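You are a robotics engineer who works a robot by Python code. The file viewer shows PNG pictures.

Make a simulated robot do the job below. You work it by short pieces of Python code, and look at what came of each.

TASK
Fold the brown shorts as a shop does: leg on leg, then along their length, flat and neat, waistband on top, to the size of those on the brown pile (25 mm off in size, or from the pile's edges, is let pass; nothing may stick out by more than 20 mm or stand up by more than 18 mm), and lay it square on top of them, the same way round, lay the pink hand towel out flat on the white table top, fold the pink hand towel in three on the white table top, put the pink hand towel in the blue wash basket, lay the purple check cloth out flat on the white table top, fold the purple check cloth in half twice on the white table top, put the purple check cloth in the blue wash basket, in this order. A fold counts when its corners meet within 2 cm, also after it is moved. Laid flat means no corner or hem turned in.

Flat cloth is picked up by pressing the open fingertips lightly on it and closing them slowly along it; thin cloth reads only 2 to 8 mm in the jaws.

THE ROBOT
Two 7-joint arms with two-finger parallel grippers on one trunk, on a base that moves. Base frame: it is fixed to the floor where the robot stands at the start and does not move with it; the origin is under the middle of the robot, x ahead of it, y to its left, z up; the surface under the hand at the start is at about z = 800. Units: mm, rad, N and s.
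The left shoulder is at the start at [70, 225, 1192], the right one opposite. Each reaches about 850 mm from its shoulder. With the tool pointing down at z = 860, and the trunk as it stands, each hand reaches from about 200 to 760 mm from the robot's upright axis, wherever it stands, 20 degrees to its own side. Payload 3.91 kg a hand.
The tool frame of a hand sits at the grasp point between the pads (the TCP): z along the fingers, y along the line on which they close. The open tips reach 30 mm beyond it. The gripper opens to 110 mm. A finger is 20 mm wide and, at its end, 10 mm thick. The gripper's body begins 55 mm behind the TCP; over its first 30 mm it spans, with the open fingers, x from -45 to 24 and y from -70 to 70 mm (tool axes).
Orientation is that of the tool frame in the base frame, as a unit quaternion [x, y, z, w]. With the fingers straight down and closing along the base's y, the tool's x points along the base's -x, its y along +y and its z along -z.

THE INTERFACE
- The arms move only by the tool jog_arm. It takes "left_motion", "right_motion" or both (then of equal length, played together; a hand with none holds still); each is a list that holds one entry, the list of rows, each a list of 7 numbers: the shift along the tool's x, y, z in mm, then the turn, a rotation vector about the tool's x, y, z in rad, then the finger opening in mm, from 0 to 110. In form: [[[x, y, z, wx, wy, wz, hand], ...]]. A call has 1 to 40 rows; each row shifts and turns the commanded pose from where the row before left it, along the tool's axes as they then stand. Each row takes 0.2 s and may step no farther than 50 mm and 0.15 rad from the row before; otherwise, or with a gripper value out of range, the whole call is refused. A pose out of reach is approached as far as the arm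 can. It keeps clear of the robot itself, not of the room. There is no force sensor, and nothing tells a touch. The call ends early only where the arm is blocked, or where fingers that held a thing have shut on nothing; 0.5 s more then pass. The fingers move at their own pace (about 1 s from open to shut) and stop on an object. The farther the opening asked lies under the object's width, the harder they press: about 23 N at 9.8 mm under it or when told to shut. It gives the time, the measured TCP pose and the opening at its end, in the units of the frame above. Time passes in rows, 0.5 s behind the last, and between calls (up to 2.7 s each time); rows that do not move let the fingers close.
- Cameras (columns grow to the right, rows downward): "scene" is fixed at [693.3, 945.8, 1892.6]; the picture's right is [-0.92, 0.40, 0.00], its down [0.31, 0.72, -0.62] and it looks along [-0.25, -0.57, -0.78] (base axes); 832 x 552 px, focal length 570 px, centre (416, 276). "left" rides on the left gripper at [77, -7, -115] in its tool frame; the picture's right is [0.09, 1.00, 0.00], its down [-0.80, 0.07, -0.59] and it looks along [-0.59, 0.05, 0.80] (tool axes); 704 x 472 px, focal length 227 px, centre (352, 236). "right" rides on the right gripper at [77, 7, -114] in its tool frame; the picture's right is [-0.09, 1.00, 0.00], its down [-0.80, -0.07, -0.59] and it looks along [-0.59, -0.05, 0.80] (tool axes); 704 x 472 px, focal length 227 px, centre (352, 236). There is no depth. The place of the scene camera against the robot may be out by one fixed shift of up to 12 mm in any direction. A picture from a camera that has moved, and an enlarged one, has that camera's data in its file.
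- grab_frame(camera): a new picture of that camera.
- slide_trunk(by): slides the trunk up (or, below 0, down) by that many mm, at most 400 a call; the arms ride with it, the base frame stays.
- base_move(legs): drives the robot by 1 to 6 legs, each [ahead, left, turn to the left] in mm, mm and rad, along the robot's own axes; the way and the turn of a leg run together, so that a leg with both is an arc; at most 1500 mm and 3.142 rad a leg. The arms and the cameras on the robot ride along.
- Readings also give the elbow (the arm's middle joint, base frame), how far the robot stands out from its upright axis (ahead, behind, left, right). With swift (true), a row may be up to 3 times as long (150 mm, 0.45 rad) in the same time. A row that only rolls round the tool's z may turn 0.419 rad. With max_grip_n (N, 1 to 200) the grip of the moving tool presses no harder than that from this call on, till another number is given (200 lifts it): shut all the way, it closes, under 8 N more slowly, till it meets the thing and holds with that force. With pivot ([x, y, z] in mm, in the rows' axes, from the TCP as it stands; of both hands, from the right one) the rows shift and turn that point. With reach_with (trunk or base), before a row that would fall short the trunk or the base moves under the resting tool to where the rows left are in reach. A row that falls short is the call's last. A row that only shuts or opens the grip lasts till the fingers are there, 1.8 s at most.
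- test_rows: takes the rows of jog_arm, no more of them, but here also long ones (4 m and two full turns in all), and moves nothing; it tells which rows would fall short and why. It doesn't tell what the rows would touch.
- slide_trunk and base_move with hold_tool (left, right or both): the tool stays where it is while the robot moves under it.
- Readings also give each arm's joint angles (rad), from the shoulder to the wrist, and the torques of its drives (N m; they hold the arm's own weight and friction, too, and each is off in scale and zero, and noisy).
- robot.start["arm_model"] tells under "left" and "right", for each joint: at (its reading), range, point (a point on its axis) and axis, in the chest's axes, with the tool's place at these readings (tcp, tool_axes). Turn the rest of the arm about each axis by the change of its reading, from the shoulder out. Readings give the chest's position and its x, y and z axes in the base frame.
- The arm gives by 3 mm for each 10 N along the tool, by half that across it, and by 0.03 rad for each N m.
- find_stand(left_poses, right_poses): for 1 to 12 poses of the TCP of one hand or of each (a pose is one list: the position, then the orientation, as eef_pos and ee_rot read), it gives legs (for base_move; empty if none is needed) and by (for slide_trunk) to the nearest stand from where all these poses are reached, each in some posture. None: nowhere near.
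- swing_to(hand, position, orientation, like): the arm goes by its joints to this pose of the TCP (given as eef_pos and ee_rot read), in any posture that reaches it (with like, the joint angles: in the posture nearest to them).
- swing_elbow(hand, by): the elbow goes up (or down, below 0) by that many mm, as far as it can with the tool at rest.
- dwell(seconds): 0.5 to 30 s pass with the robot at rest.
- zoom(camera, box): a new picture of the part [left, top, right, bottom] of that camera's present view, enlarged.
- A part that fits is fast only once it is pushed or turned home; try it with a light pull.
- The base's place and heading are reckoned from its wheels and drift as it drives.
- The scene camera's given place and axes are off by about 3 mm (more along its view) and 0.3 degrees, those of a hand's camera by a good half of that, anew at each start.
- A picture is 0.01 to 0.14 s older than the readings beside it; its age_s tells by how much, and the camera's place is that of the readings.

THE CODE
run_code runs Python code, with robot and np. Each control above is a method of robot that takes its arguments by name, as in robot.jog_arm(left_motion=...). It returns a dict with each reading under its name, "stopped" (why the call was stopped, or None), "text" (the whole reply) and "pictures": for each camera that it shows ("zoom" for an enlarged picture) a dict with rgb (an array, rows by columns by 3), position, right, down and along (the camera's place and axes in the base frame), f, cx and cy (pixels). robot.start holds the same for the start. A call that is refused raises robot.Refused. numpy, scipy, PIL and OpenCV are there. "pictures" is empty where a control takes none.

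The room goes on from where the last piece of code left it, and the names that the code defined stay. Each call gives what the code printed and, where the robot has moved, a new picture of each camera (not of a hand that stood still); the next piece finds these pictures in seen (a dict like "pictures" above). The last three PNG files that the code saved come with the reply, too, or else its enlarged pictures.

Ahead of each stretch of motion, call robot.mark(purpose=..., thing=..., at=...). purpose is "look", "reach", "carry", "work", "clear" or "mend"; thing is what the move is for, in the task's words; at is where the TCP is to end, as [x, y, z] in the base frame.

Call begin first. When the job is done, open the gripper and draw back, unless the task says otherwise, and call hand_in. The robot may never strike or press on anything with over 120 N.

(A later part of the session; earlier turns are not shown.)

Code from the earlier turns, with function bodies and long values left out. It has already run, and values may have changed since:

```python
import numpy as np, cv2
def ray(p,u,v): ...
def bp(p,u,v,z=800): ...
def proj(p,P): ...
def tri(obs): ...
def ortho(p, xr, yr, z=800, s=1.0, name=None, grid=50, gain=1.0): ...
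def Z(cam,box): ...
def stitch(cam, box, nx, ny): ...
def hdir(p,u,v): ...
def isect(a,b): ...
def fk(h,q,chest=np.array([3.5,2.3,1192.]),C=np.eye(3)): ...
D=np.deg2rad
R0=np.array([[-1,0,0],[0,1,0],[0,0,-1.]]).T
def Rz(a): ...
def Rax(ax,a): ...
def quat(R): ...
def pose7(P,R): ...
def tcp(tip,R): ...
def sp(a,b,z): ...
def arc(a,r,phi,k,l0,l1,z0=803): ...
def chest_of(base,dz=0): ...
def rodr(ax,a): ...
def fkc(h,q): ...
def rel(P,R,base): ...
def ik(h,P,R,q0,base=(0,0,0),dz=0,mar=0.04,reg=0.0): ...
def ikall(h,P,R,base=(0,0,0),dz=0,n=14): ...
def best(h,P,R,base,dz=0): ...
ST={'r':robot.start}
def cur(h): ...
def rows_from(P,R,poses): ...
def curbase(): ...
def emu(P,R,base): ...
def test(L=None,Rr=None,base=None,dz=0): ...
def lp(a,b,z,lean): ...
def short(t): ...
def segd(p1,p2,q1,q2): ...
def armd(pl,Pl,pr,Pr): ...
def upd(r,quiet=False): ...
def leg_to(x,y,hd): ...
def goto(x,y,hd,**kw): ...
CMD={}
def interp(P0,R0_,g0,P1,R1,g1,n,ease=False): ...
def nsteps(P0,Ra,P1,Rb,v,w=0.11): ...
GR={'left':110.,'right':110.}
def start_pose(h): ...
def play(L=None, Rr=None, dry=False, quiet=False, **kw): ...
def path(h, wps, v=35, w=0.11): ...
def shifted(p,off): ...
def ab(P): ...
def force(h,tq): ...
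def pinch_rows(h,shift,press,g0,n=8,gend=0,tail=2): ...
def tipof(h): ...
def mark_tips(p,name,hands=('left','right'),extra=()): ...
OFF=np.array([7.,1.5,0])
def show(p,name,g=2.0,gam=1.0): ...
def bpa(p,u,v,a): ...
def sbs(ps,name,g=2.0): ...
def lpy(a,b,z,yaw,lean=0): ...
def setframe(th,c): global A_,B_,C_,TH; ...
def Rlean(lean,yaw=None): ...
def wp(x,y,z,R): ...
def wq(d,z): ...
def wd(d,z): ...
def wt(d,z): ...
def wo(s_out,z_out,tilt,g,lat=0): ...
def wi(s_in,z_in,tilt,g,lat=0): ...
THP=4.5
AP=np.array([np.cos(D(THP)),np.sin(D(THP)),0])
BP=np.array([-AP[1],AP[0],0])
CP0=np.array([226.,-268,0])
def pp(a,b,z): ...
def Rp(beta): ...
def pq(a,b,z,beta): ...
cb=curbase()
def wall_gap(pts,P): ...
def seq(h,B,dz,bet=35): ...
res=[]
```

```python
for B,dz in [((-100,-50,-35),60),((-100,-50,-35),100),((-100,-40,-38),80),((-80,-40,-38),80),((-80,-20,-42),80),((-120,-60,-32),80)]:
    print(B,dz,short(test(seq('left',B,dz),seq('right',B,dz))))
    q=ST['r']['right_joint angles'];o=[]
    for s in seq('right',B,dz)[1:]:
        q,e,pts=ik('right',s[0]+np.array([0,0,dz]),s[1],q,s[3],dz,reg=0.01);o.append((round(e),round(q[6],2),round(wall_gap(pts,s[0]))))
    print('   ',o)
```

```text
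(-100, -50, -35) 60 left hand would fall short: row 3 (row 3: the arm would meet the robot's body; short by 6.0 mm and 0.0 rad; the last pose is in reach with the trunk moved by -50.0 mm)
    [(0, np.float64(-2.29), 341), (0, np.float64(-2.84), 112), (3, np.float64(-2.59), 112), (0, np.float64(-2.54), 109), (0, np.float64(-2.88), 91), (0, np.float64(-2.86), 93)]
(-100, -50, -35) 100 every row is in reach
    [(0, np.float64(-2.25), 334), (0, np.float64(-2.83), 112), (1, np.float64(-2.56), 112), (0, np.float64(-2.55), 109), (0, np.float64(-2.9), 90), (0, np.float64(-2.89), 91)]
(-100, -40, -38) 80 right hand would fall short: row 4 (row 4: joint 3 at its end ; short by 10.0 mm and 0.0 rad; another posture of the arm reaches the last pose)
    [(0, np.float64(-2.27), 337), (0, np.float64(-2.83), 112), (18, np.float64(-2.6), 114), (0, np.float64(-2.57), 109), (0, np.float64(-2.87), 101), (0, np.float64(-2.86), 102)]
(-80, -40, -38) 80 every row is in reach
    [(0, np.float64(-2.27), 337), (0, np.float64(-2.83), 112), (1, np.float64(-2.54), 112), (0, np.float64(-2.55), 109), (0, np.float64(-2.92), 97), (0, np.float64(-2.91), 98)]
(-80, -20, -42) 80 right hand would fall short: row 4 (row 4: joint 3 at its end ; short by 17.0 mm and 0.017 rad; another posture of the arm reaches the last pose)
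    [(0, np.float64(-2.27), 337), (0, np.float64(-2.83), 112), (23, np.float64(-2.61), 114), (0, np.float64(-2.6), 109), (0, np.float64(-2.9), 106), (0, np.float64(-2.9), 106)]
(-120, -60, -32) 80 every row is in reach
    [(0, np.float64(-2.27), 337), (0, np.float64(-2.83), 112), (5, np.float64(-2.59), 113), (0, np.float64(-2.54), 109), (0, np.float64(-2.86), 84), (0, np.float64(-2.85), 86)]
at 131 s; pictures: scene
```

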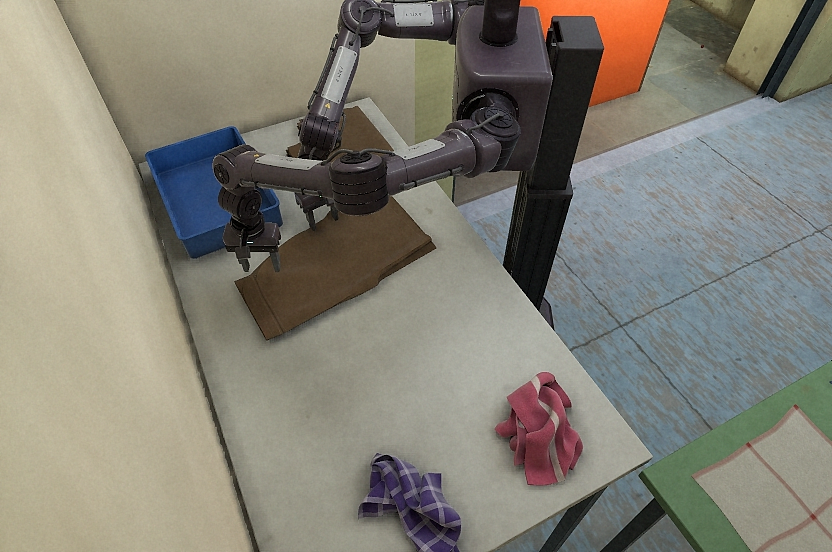

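```python
L=path('left',[(*lp(20,-40,862,0),56,8),(*lp(20,-40,835,0),56,2)])
Rr=path('right',[(*lp(20,-264,801.5,0),56,1)])
Rr=[(CMD['right'][0],CMD['right'][1],56)]*6+path('right',[(CMD['right'][0]+np.array([0,0,12]),CMD['right'][1],56,2),(*lp(20,-262,816,0),56,2)])
t=play(L,Rr,dry=True);print(t)
if t.startswith('every'):
    robot.mark(purpose='reach',thing='brown shorts',at=[float(v) for v in L[-1][0]])
    r=play(L,Rr);CMD['left']=L[-1][:2];CMD['right']=Rr[-1][:2]
    fl=robot.grab_frame(camera='left')['pictures']['left']
    ortho(fl,(240,760),(-20,220),z=807,s=1.8,name='o1.png',gain=1.7)
    zl6=Z('left',[220,90,480,250]);show(zl6,'c.png',2.4)
```

```text
every row is in reach
t 133.6 stopped: None base [ 46.2   4.1 -25.4] chest z 1190.0
  left tip [476.3 112.6 836. ] g 56.9 elb [427.0, 382.0, 1213.0] q [1.866, 1.243, -2.135, 2.26, -1.293, -0.108, 1.541]
  right tip [ 506.5 -109.7  816.3] g 55.8 elb [306.0, -286.0, 1237.0] q [1.768, -0.187, -2.121, 1.3, -1.038, 0.339, -2.185]
    left err [-1.  2.  1.] [ 0.2  0.  -0.3]
    right err [ 1.  -0.2  0.3] [ 0.3  0.  -0.1]
at 134 s; pictures: scene, right, left, o1.png, c.png
```

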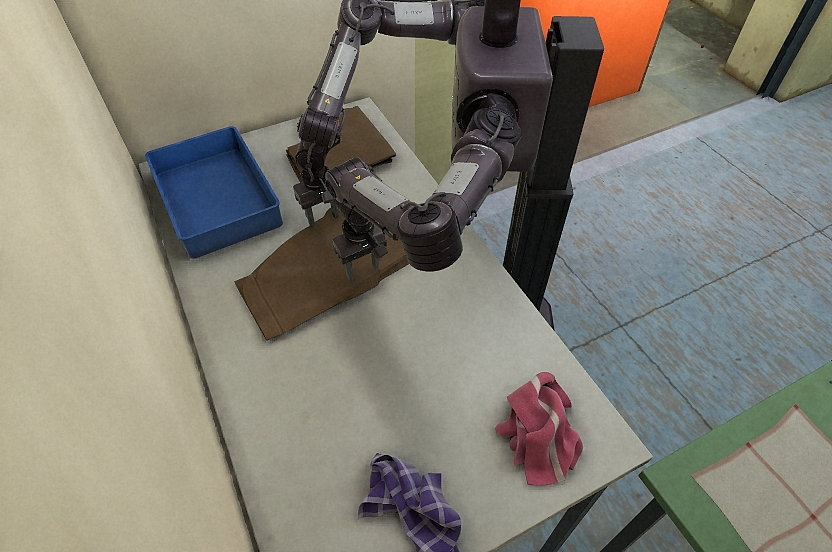

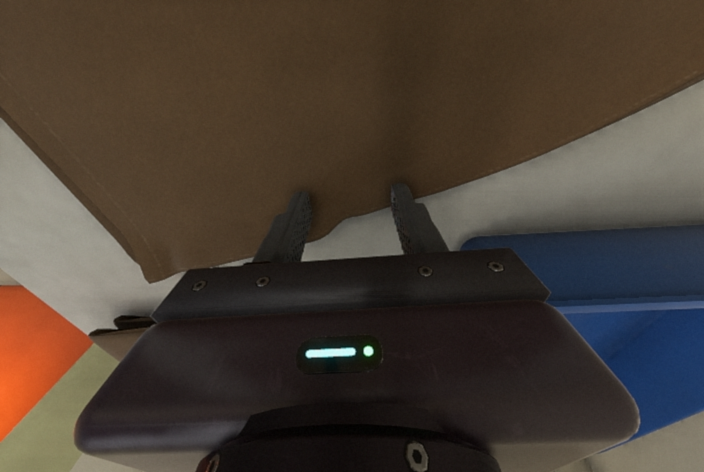

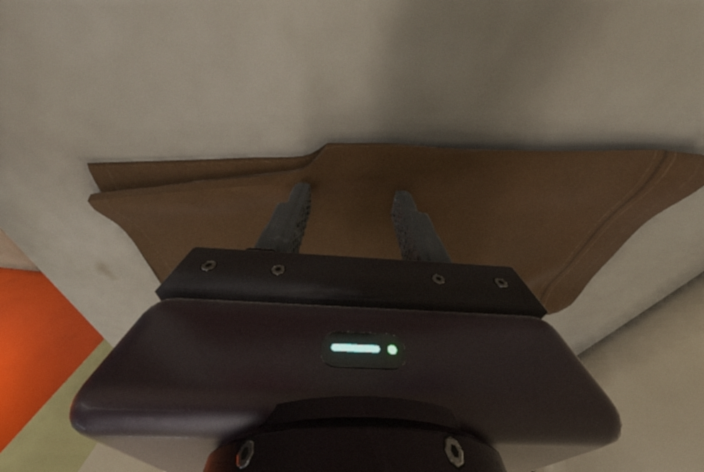

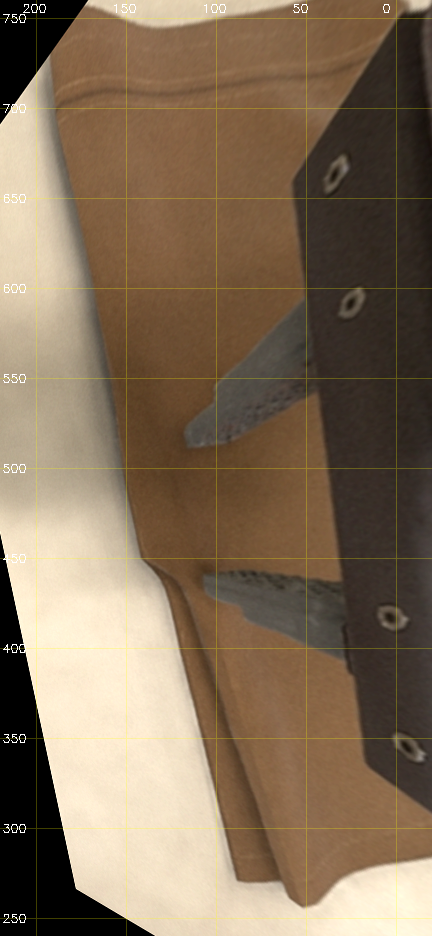

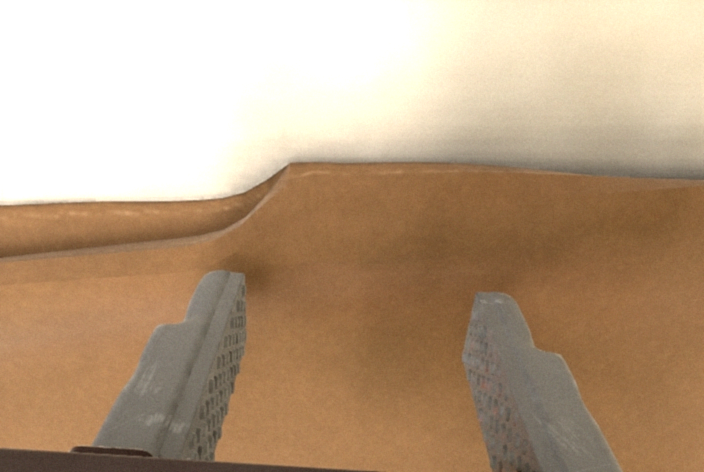

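```python
def pinch(h,pose_fn,zc_,g0,nd=4,nc=12):
    out=path(h,[(*pose_fn(zc_+10),g0,nd-2),(*pose_fn(zc_),g0,2),(*pose_fn(zc_),g0,1)])
    gs=np.linspace(g0,4,nc+1)[1:-1]
    out+=[(*pose_fn(zc_),float(g)) for g in gs]+[(*pose_fn(zc_),0.)]*3
    return out
L=pinch('left',lambda z:lp(20,-41,z,0),802.0,56);Rr=pinch('right',lambda z:lp(20,-262,z,0),801.8,56)
robot.mark(purpose='work',thing='brown shorts',at=[float(v) for v in L[-1][0]])
r=play(L,Rr,max_grip_n=10);CMD['left']=L[-1][:2];CMD['right']=Rr[-1][:2]
zl6=Z('left',[260,110,450,240]);show(zl6,'c.png',2.6)
zr6=Z('right',[260,130,450,260]);show(zr6,'b.png',2.6)
```

```text
t 140.3 stopped: None base [ 46.2   4.1 -25.4] chest z 1190.1
  left tip [476.6 111.2 805.2] g 14.8 elb [434.0, 375.0, 1204.0] q [1.773, 1.213, -2.154, 2.204, -1.206, -0.173, 1.499]
  right tip [ 506.2 -109.   804.9] g 13.7 elb [308.0, -282.0, 1229.0] q [1.744, -0.204, -2.14, 1.274, -1.028, 0.328, -2.189]
    left err [-0.8  1.7  3.2] [-0.1  0.1 -0.5]
    right err [0.7 0.6 3.1] [ 0.2  0.  -0. ]
at 140 s; pictures: scene, right, left, c.png, b.png
```

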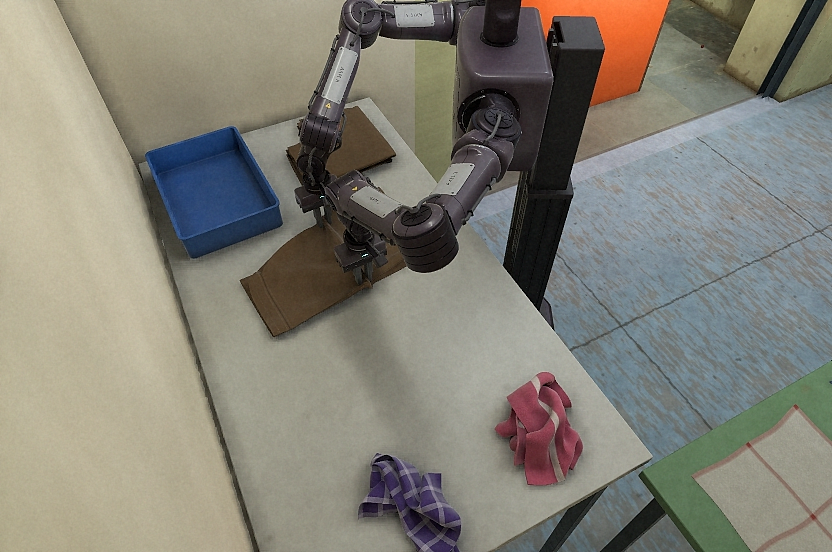

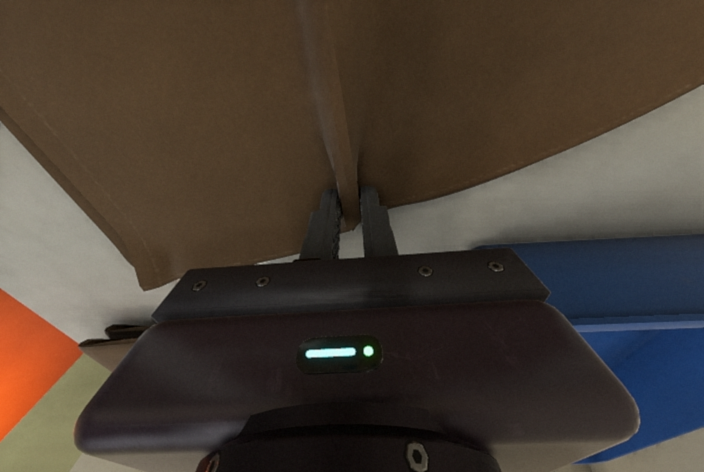

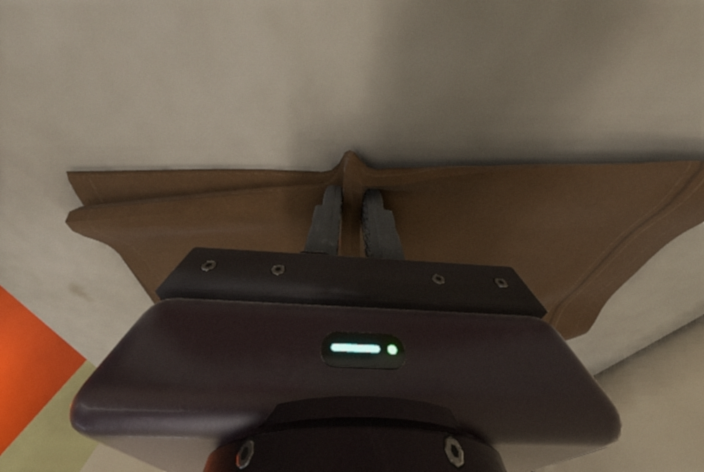

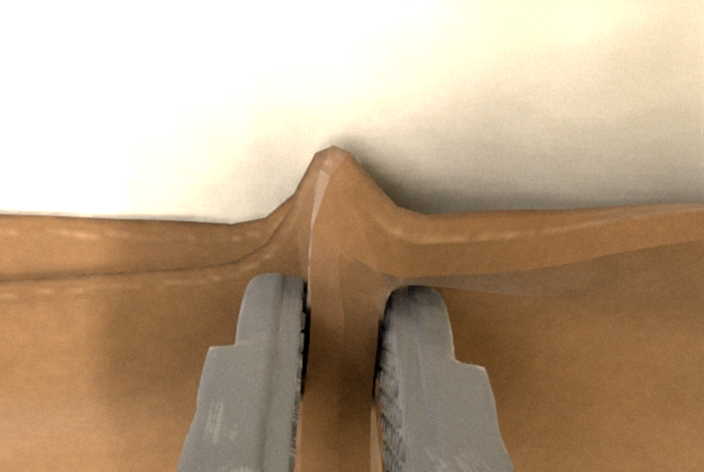

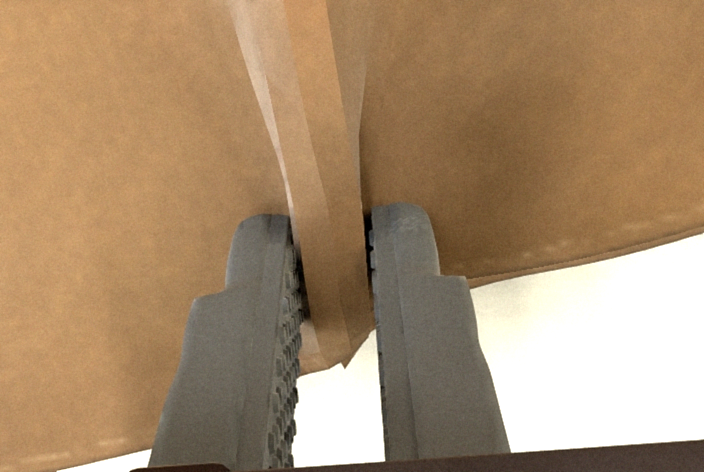

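```python
def hold(h,n,g): return [(CMD[h][0],CMD[h][1],g)]*n
L=hold('left',3,0)+path('left',[(*lp(20,-41,806,0),0,2),(*lp(20,-41,806,0),0,2),(*lp(20,-41,870,0),0,5)])
Rr=hold('right',3,0)+path('right',[(*lp(20,-262,806,0),0,2),(*lp(20,-262,806,0),0,2),(*lp(20,-262,870,0),0,5)])
robot.mark(purpose='work',thing='brown shorts',at=[float(v) for v in L[-1][0]])
r=play(L,Rr,max_grip_n=16);CMD['left']=L[-1][:2];CMD['right']=Rr[-1][:2]
zl6=Z('left',[240,100,470,250]);show(zl6,'c.png',2.6)
zr6=Z('right',[240,130,470,280]);show(zr6,'b.png',2.6)
zz=Z('scene',[240,170,460,340]);show(zz,'a.png',2.0)
```

```text
t 143.9 stopped: None base [ 46.2   4.1 -25.4] chest z 1191.9
  left tip [477.4 111.6 870.4] g 13.0 elb [420.0, 388.0, 1220.0] q [1.927, 1.269, -2.066, 2.297, -1.382, -0.026, 1.567]
  right tip [ 506.8 -109.6  869.8] g 10.4 elb [298.0, -291.0, 1270.0] q [1.871, -0.161, -2.056, 1.347, -1.108, 0.405, -2.175]
    left err [0.1 2.2 0.4] [-0.2  0.2 -0.1]
    right err [ 1.4  0.1 -0.2] [ 0.1  0.2 -0.3]
at 144 s; pictures: scene, right, left, c.png, b.png, a.png
```

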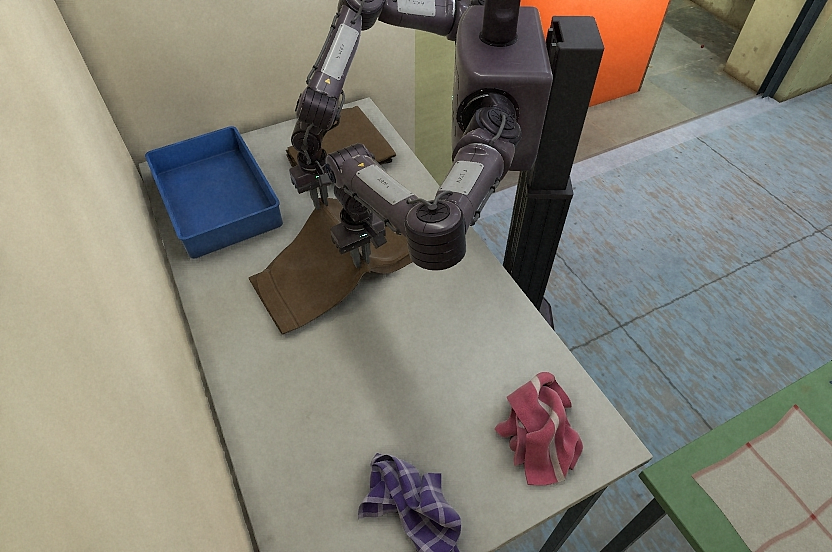

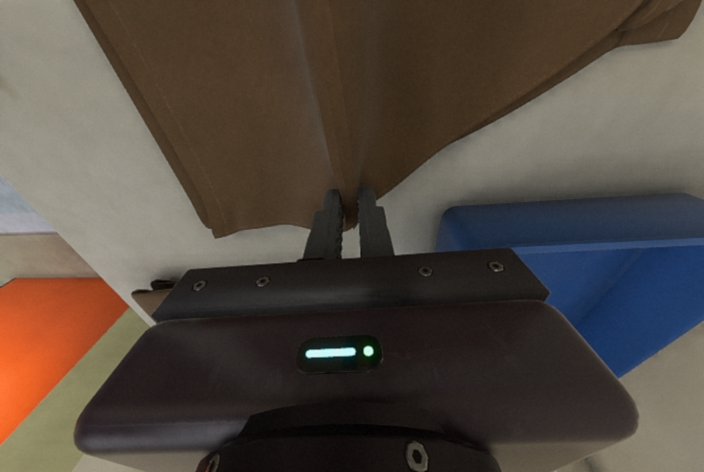

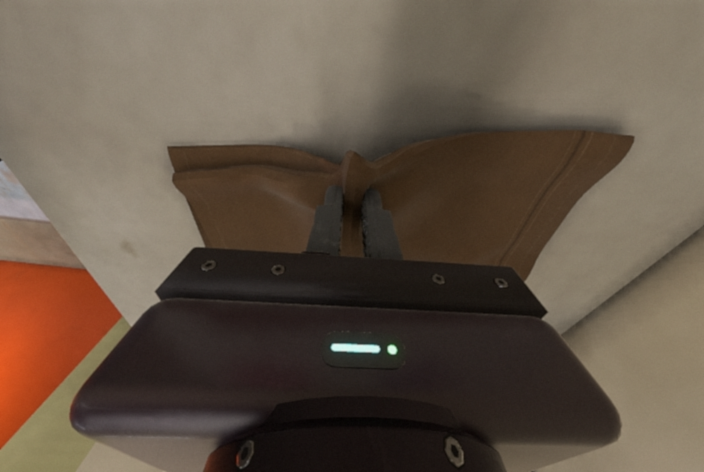

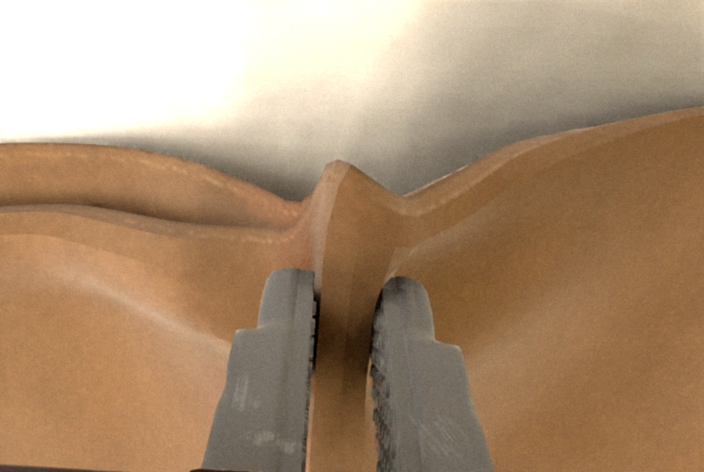

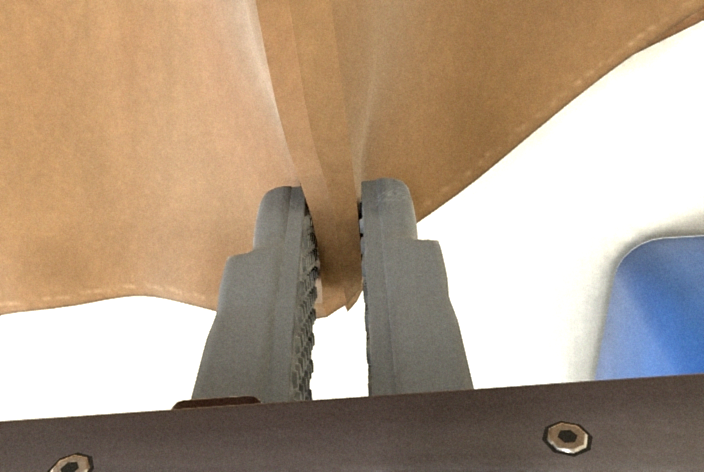

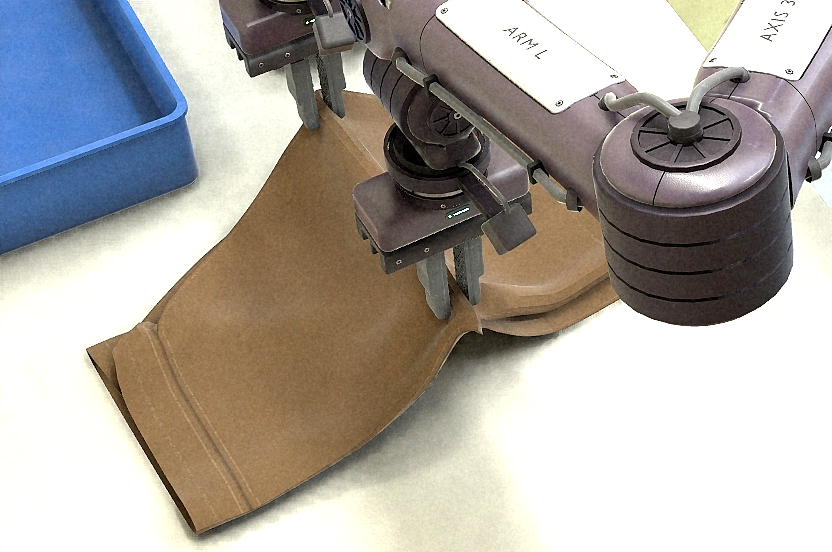

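```python
robot.mark(purpose='work',thing='brown shorts',at=[float(v) for v in lp(20,-41,1092,0)[0]])
upd(robot.slide_trunk(by=100));CMD.clear()
L=path('left',[(*lp(20,-41,1092,0),0,5)]);Rr=path('right',[(*lp(20,-262,1092,0),0,5)])
t=play(L,Rr,dry=True);print(t)
if t.startswith('every'):
    r=play(L,Rr);CMD['left']=L[-1][:2];CMD['right']=Rr[-1][:2]
    zz=Z('scene',[250,110,450,310]);show(zz,'a.png',2.0)
```

```text
t 145.6 stopped: None base [ 46.2   4.1 -25.4] chest z 1292.6
  left tip [477.6 111.1 969.2] g 13.0 elb [421.0, 387.0, 1322.0] q [1.932, 1.265, -2.08, 2.297, -1.374, -0.03, 1.571]
  right tip [ 507.  -109.4  968.8] g 10.4 elb [298.0, -290.0, 1371.0] q [1.873, -0.162, -2.061, 1.351, -1.101, 0.407, -2.169]
every row is in reach
t 147.4 stopped: None base [ 46.2   4.1 -25.4] chest z 1290.9
  left tip [ 476.4  109.2 1092.6] g 13.0 elb [392.0, 387.0, 1403.0] q [2.642, 1.148, -2.368, 2.354, -1.463, 0.417, 1.63]
  right tip [ 503.9 -110.  1093.3] g 10.4 elb [267.0, -290.0, 1442.0] q [2.129, -0.117, -1.95, 1.393, -1.227, 0.618, -2.203]
    left err [-1.  -0.4  0.6] [ 0.2  0.  -0.1]
    right err [-1.7 -0.3  1.3] [-0.1 -0.2  0.2]
at 148 s; pictures: scene, right, left, a.png
```

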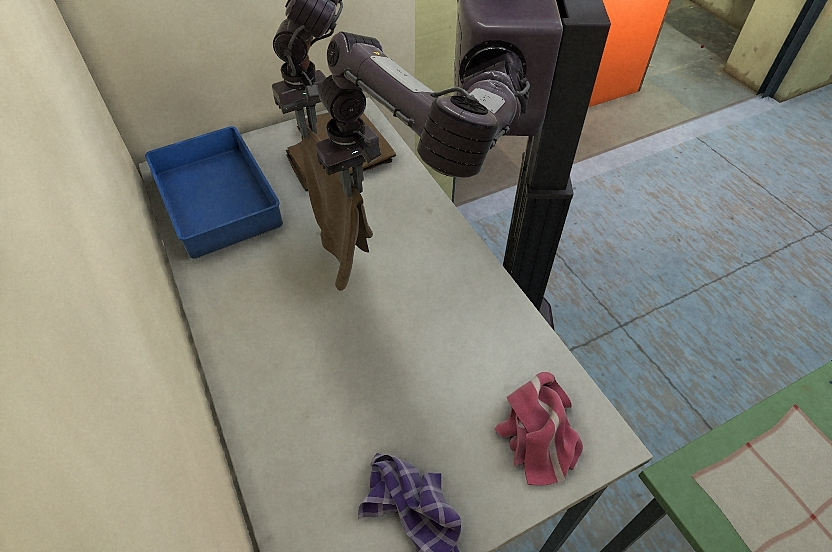

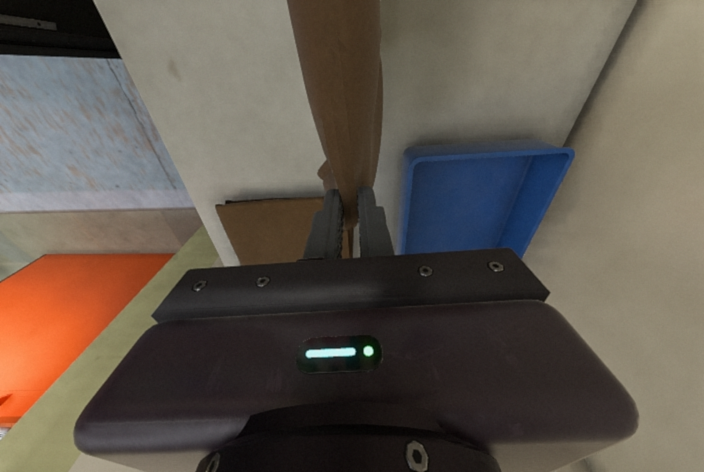

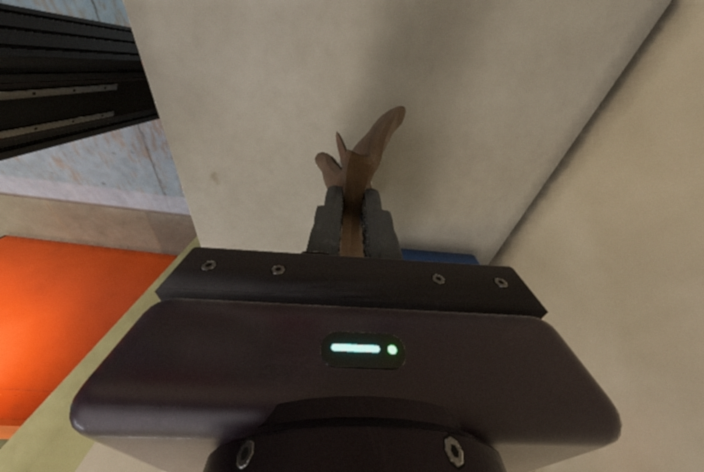

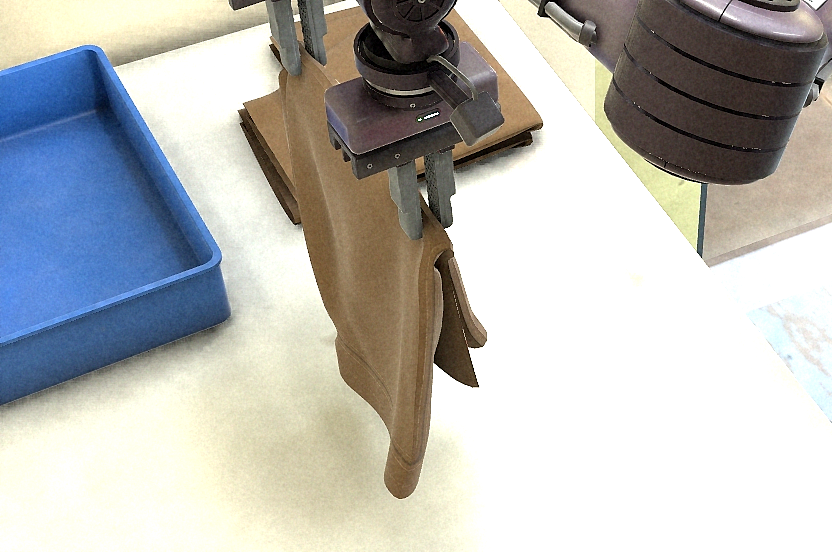

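```python
def ease_path(h,P1,R1,g,n): return interp(*start_pose(h),GR[h],P1,R1,g,n,ease=True)
L=ease_path('left',*pq(280,-24,1092,28),0,16);Rr=ease_path('right',*pq(280,-245,1092,28),0,16)
t=play(L,Rr,dry=True);print(t)
if t.startswith('every'):
    robot.mark(purpose='carry',thing='brown shorts',at=[float(v) for v in L[-1][0]])
    r=play(L,Rr);CMD['left']=L[-1][:2];CMD['right']=Rr[-1][:2]
    print('wall gap',wall_gap(fkc('right',ST['r']['right_joint angles'])[2]@np.array(ST['r']['chest axes'])+np.array(ST['r']['chest position']),cur('right')[0]))
```

```text
every row is in reach
t 155.0 stopped: None base [ 46.2   4.1 -25.4] chest z 1291.1
  left tip [ 512.8 -268.9 1092.1] g 11.2 elb [379.0, -5.0, 1457.0] q [2.224, -0.251, -2.117, 1.421, -1.246, 0.319, 2.094]
  right tip [ 531.7 -490.2 1092.5] g 4.0 elb [102.0, -493.0, 1404.0] q [2.157, 0.787, -2.262, 1.543, -0.817, 0.293, -2.829]
    left err [-1.2 -0.5  0.1] [0.2 0.2 0.1]
    right err [ 0.3 -1.5  0.4] [-0.  -0.2  0.3]
wall gap 111.53918102355601
at 155 s; pictures: scene, right, left
```

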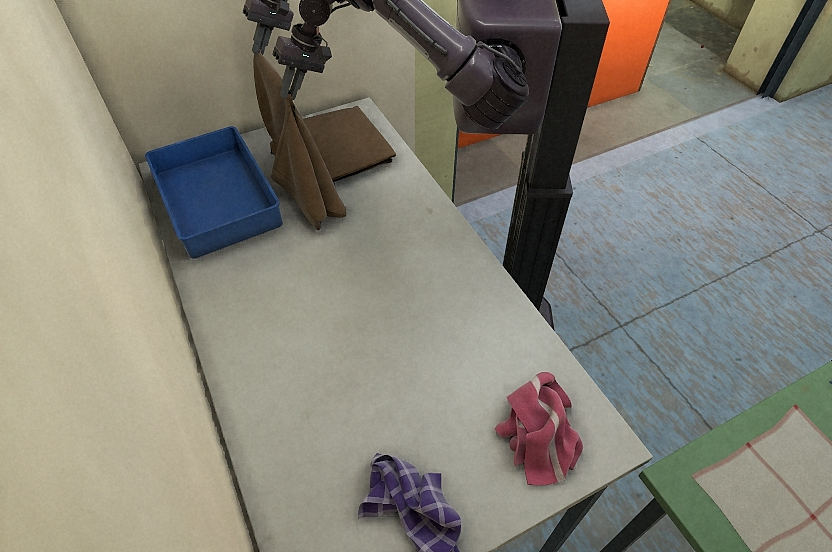

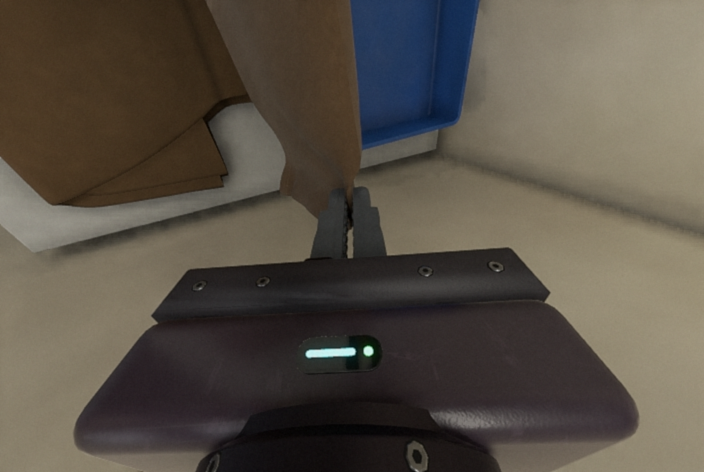

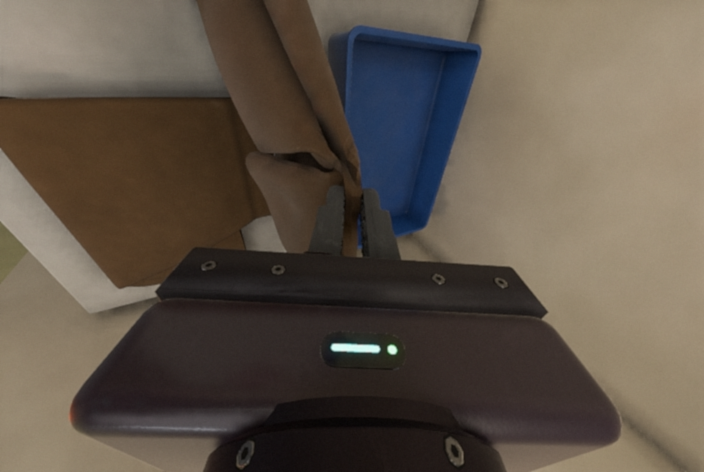

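```python
zz=Z('scene',[210,30,410,250]);show(zz,'a.png',2.4)
zl6=Z('left',[150,0,450,260]);show(zl6,'c.png',2.6)
zr6=Z('right',[240,100,450,260]);show(zr6,'b.png',2.6)
```

```text
at 156 s; pictures: a.png, c.png, b.png
```

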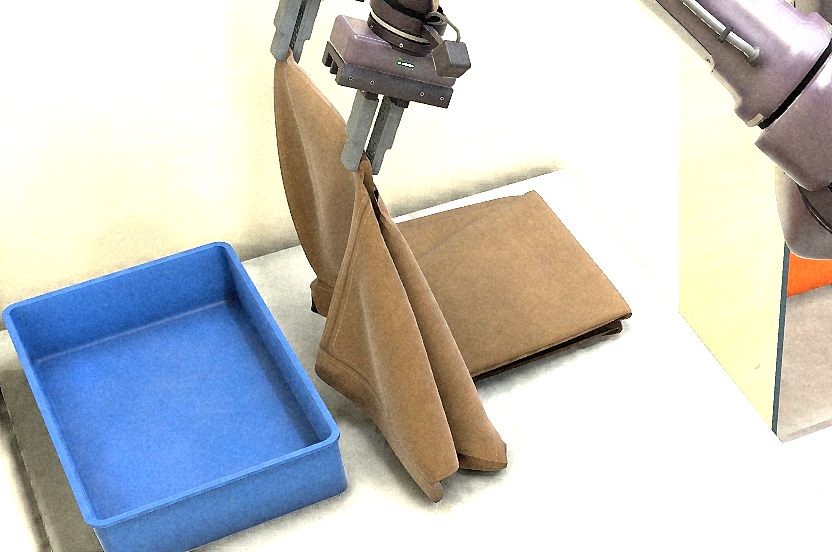

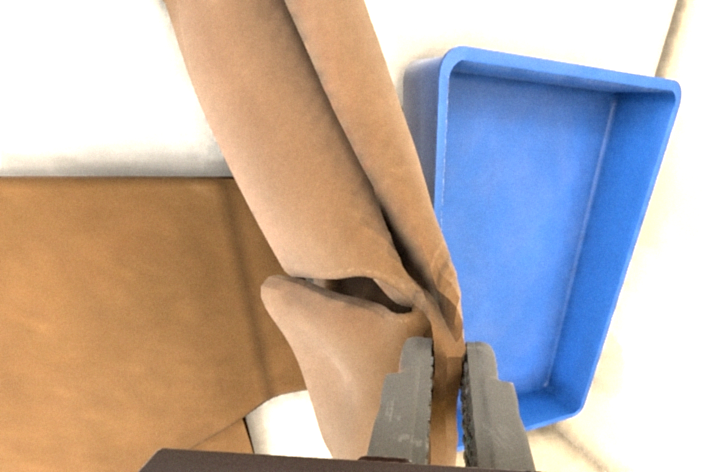

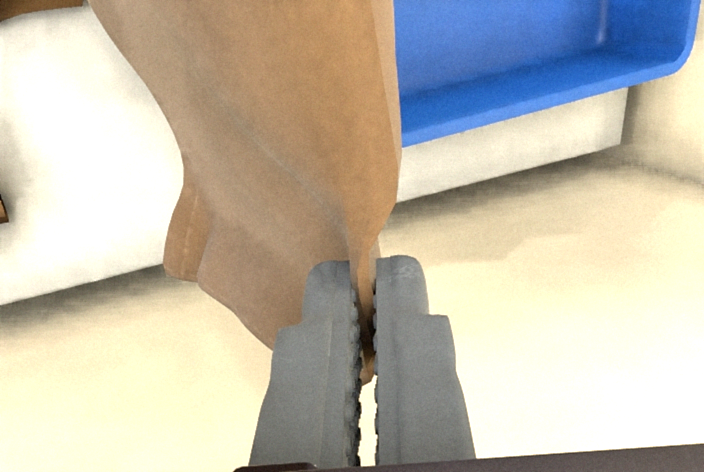

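```python
def pair(x,y,z,th,beta,w=221):
    R=Rz(th)@Rax([0,1,0],-beta)@Rz(-90)@R0
    b=np.array([-np.sin(D(th)),np.cos(D(th)),0]);p=np.array([x,y,z],float)
    return (tcp(p,R),R),(tcp(p-w*b,R),R)
B1=(-30,110,3)
wps=[pair(495,-255,1165,0,25)]
fut=[pair(500,250,1150,15,20),pair(480,140,1050,15,20),pair(270,60,850,15,25)]
print(short(test([wps[0][0]]+[f[0]+(0,B1) for f in fut],[wps[0][1]]+[f[1]+(0,B1) for f in fut])))
```

```text
left hand would fall short: row 4 (row 4: the arm would meet the robot's body; short by 33.0 mm and 0.017 rad; the last pose is in reach with the trunk moved by 50.0 mm)
right hand would fall short: row 4 (row 4: joint 3, 7 at its end ; short by 9.0 mm and 0.0 rad; another posture of the arm reaches the last pose)
at 156 s; pictures: scene
```

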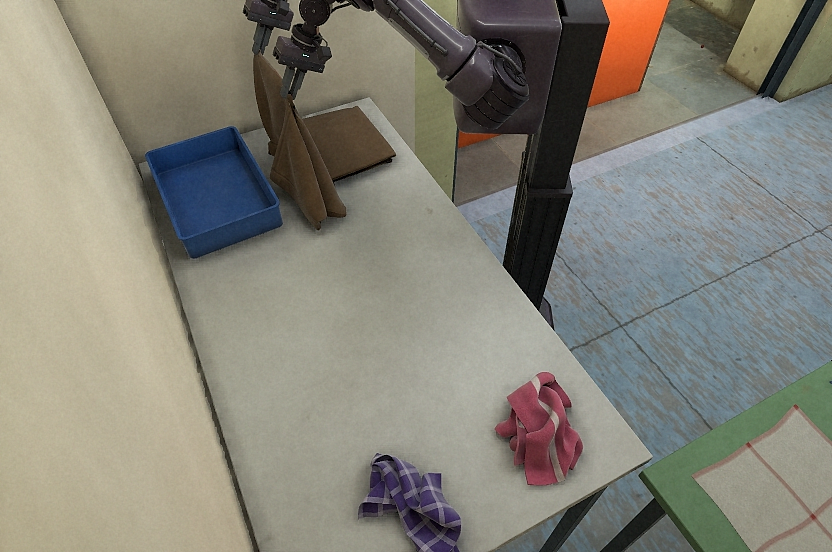

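```python
B1=(-30,100,0)
fut=[pair(530,250,1150,12,15),pair(515,150,1050,12,12),pair(310,75,850,12,8)]
t=short(test([wps[0][0]]+[f[0]+(0,B1) for f in fut],[wps[0][1]]+[f[1]+(0,B1) for f in fut]));print(t)
if t.startswith('every'):
    robot.mark(purpose='mend',thing='brown shorts',at=[float(v) for v in fut[0][0][0]])
    L=path('left',[(*wps[0][0],0,4)]);Rr=path('right',[(*wps[0][1],0,4)])
    r=play(L,Rr,quiet=True)
    goto(*B1);CMD.clear()
    zz=Z('scene',[200,60,450,340]);show(zz,'a.png',2.0)
```

```text
every row is in reach
t 160.6 stopped: None base [-32.1  97.9   0.7] chest z 1291.6
  left tip [ 481.2   58.8 1165.5] g 11.2 elb [237.0, 259.0, 1505.0] q [2.419, -0.161, -2.058, 1.518, -1.237, 0.48, 2.004]
  right tip [ 578.5 -139.8 1166.9] g 4.0 elb [204.0, -334.0, 1434.0] q [2.344, 0.82, -2.218, 1.642, -1.038, 0.349, -2.723]
at 161 s; pictures: scene, right, left, a.png
```

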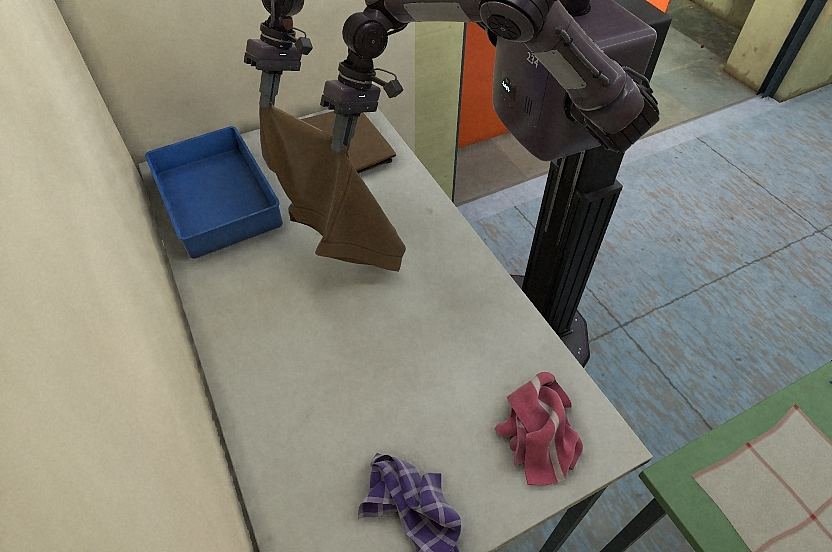

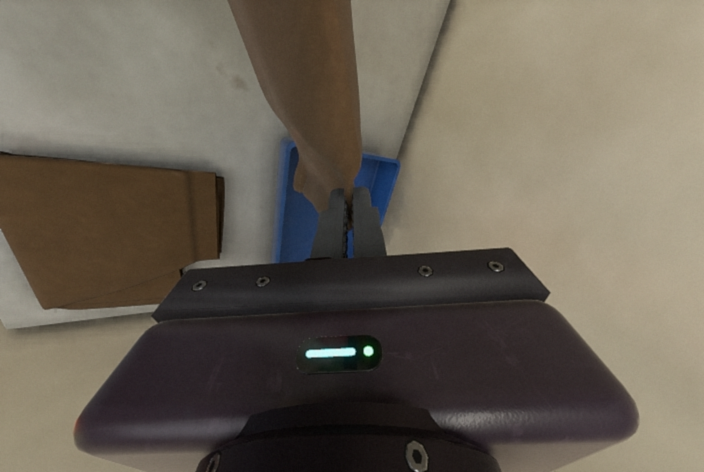

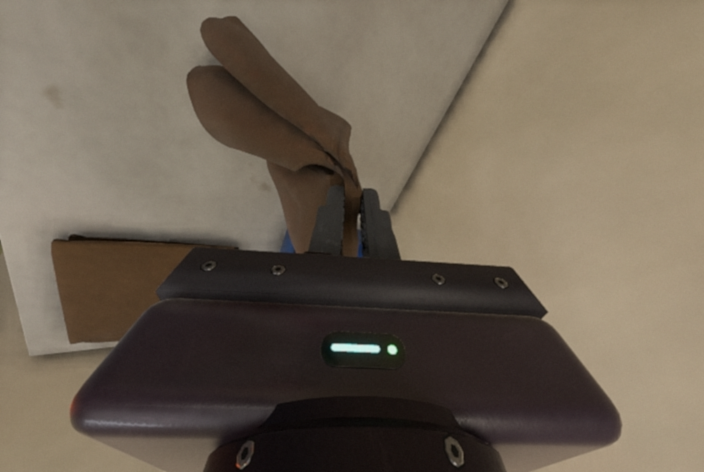

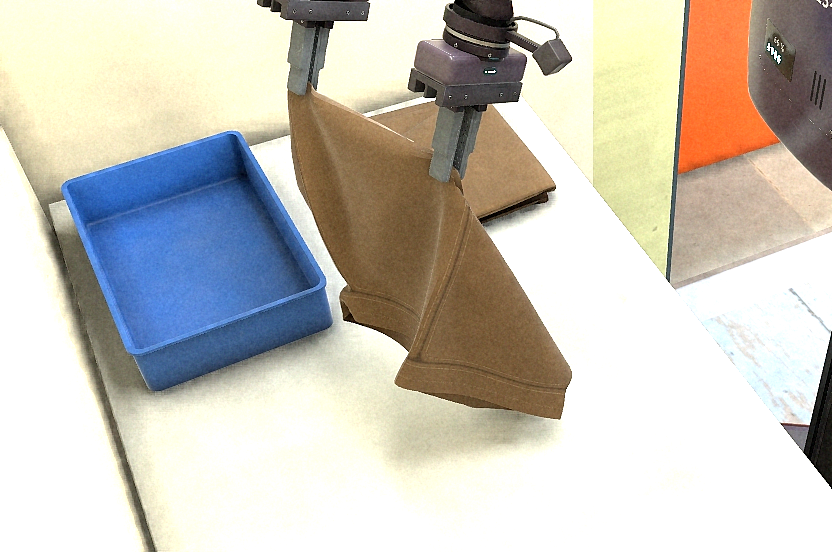

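```python
w1=pair(535,295,1160,0,18);w2=pair(525,170,1060,0,15);w3=pair(420,130,955,2,12);w4=pair(325,100,862,4,8)
L=ease_path('left',*w1[0],0,10);Rr=ease_path('right',*w1[1],0,10)
L+=[L[-1]]*2;Rr+=[Rr[-1]]*2
for w_,n in ((w2,6),(w3,5),(w4,5)):
    L+=interp(*L[-1],*w_[0],0,n);Rr+=interp(*Rr[-1],*w_[1],0,n)
t=play(L,Rr,dry=True);print(t)
if t.startswith('every'):
    robot.mark(purpose='mend',thing='brown shorts',at=[float(v) for v in L[-1][0]])
    r=play(L,Rr);CMD['left']=L[-1][:2];CMD['right']=Rr[-1][:2]
    zz=Z('scene',[240,150,520,400]);show(zz,'a.png',2.0)
```

```text
every row is in reach
t 170.7 stopped: None base [-32.1  97.9   0.6] chest z 1290.3
  left tip [326.2  99.3 861.5] g 11.2 elb [334.0, 322.0, 1324.0] q [1.719, 0.042, -2.19, 1.911, -0.986, -0.192, 1.871]
  right tip [ 341.2 -121.5  860.5] g 4.0 elb [221.0, -366.0, 1290.0] q [1.632, 0.983, -2.182, 2.145, -0.991, -0.382, -2.145]
    left err [ 1.1 -0.8 -0.5] [ 0.1 -0.2 -0.1]
    right err [ 0.8 -1.  -1.5] [0.  0.2 0.1]
at 171 s; pictures: scene, right, left, a.png
```

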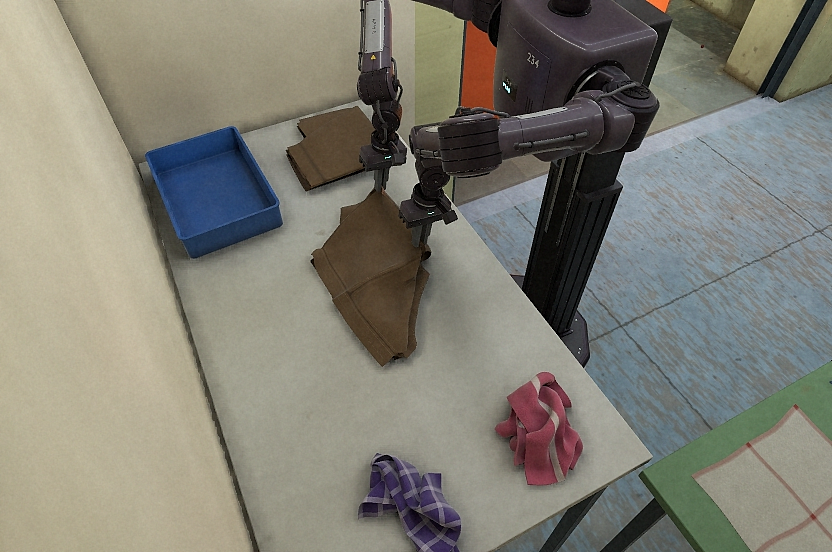

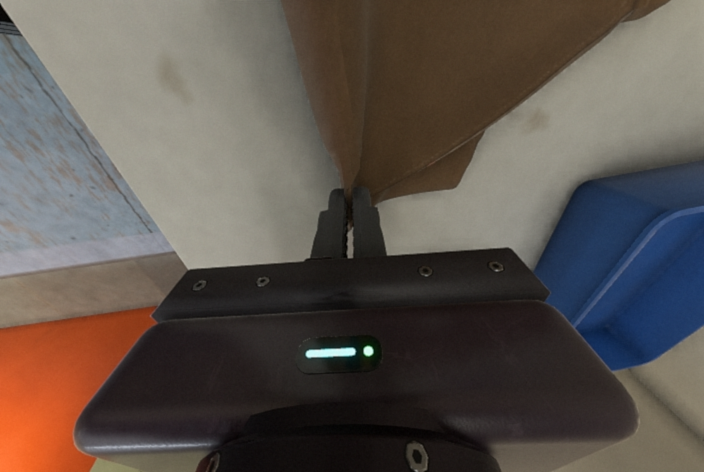

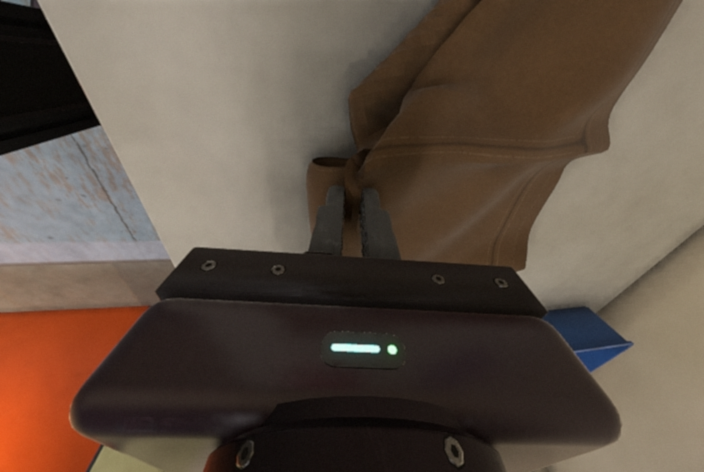

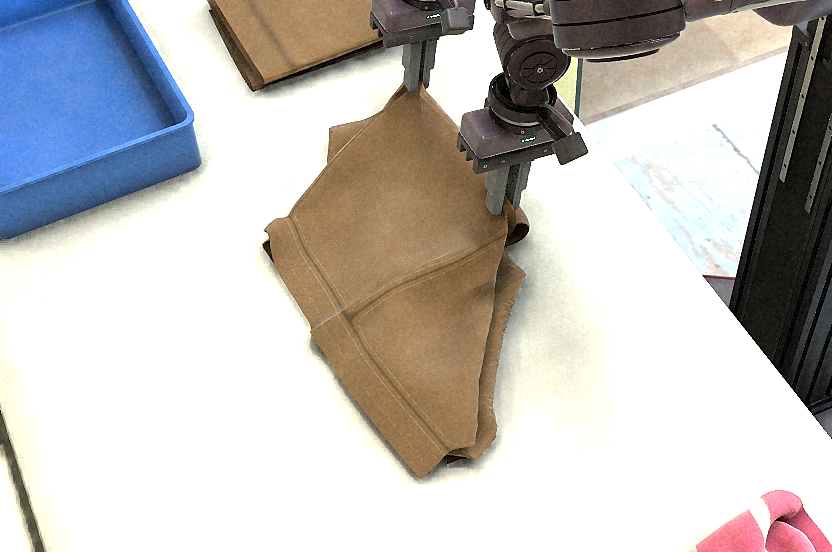

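```python
zR=Z('scene',[355,320,430,375]);show(zR,'a.png',2.4)
zL=Z('scene',[295,230,355,280]);show(zL,'b.png',2.4)
ortho(shifted(zz,OFF),(250,650),(-200,450),z=808,s=1.6,name='o1.png',gain=1.7)
```

```text
at 172 s; pictures: a.png, b.png, o1.png
```

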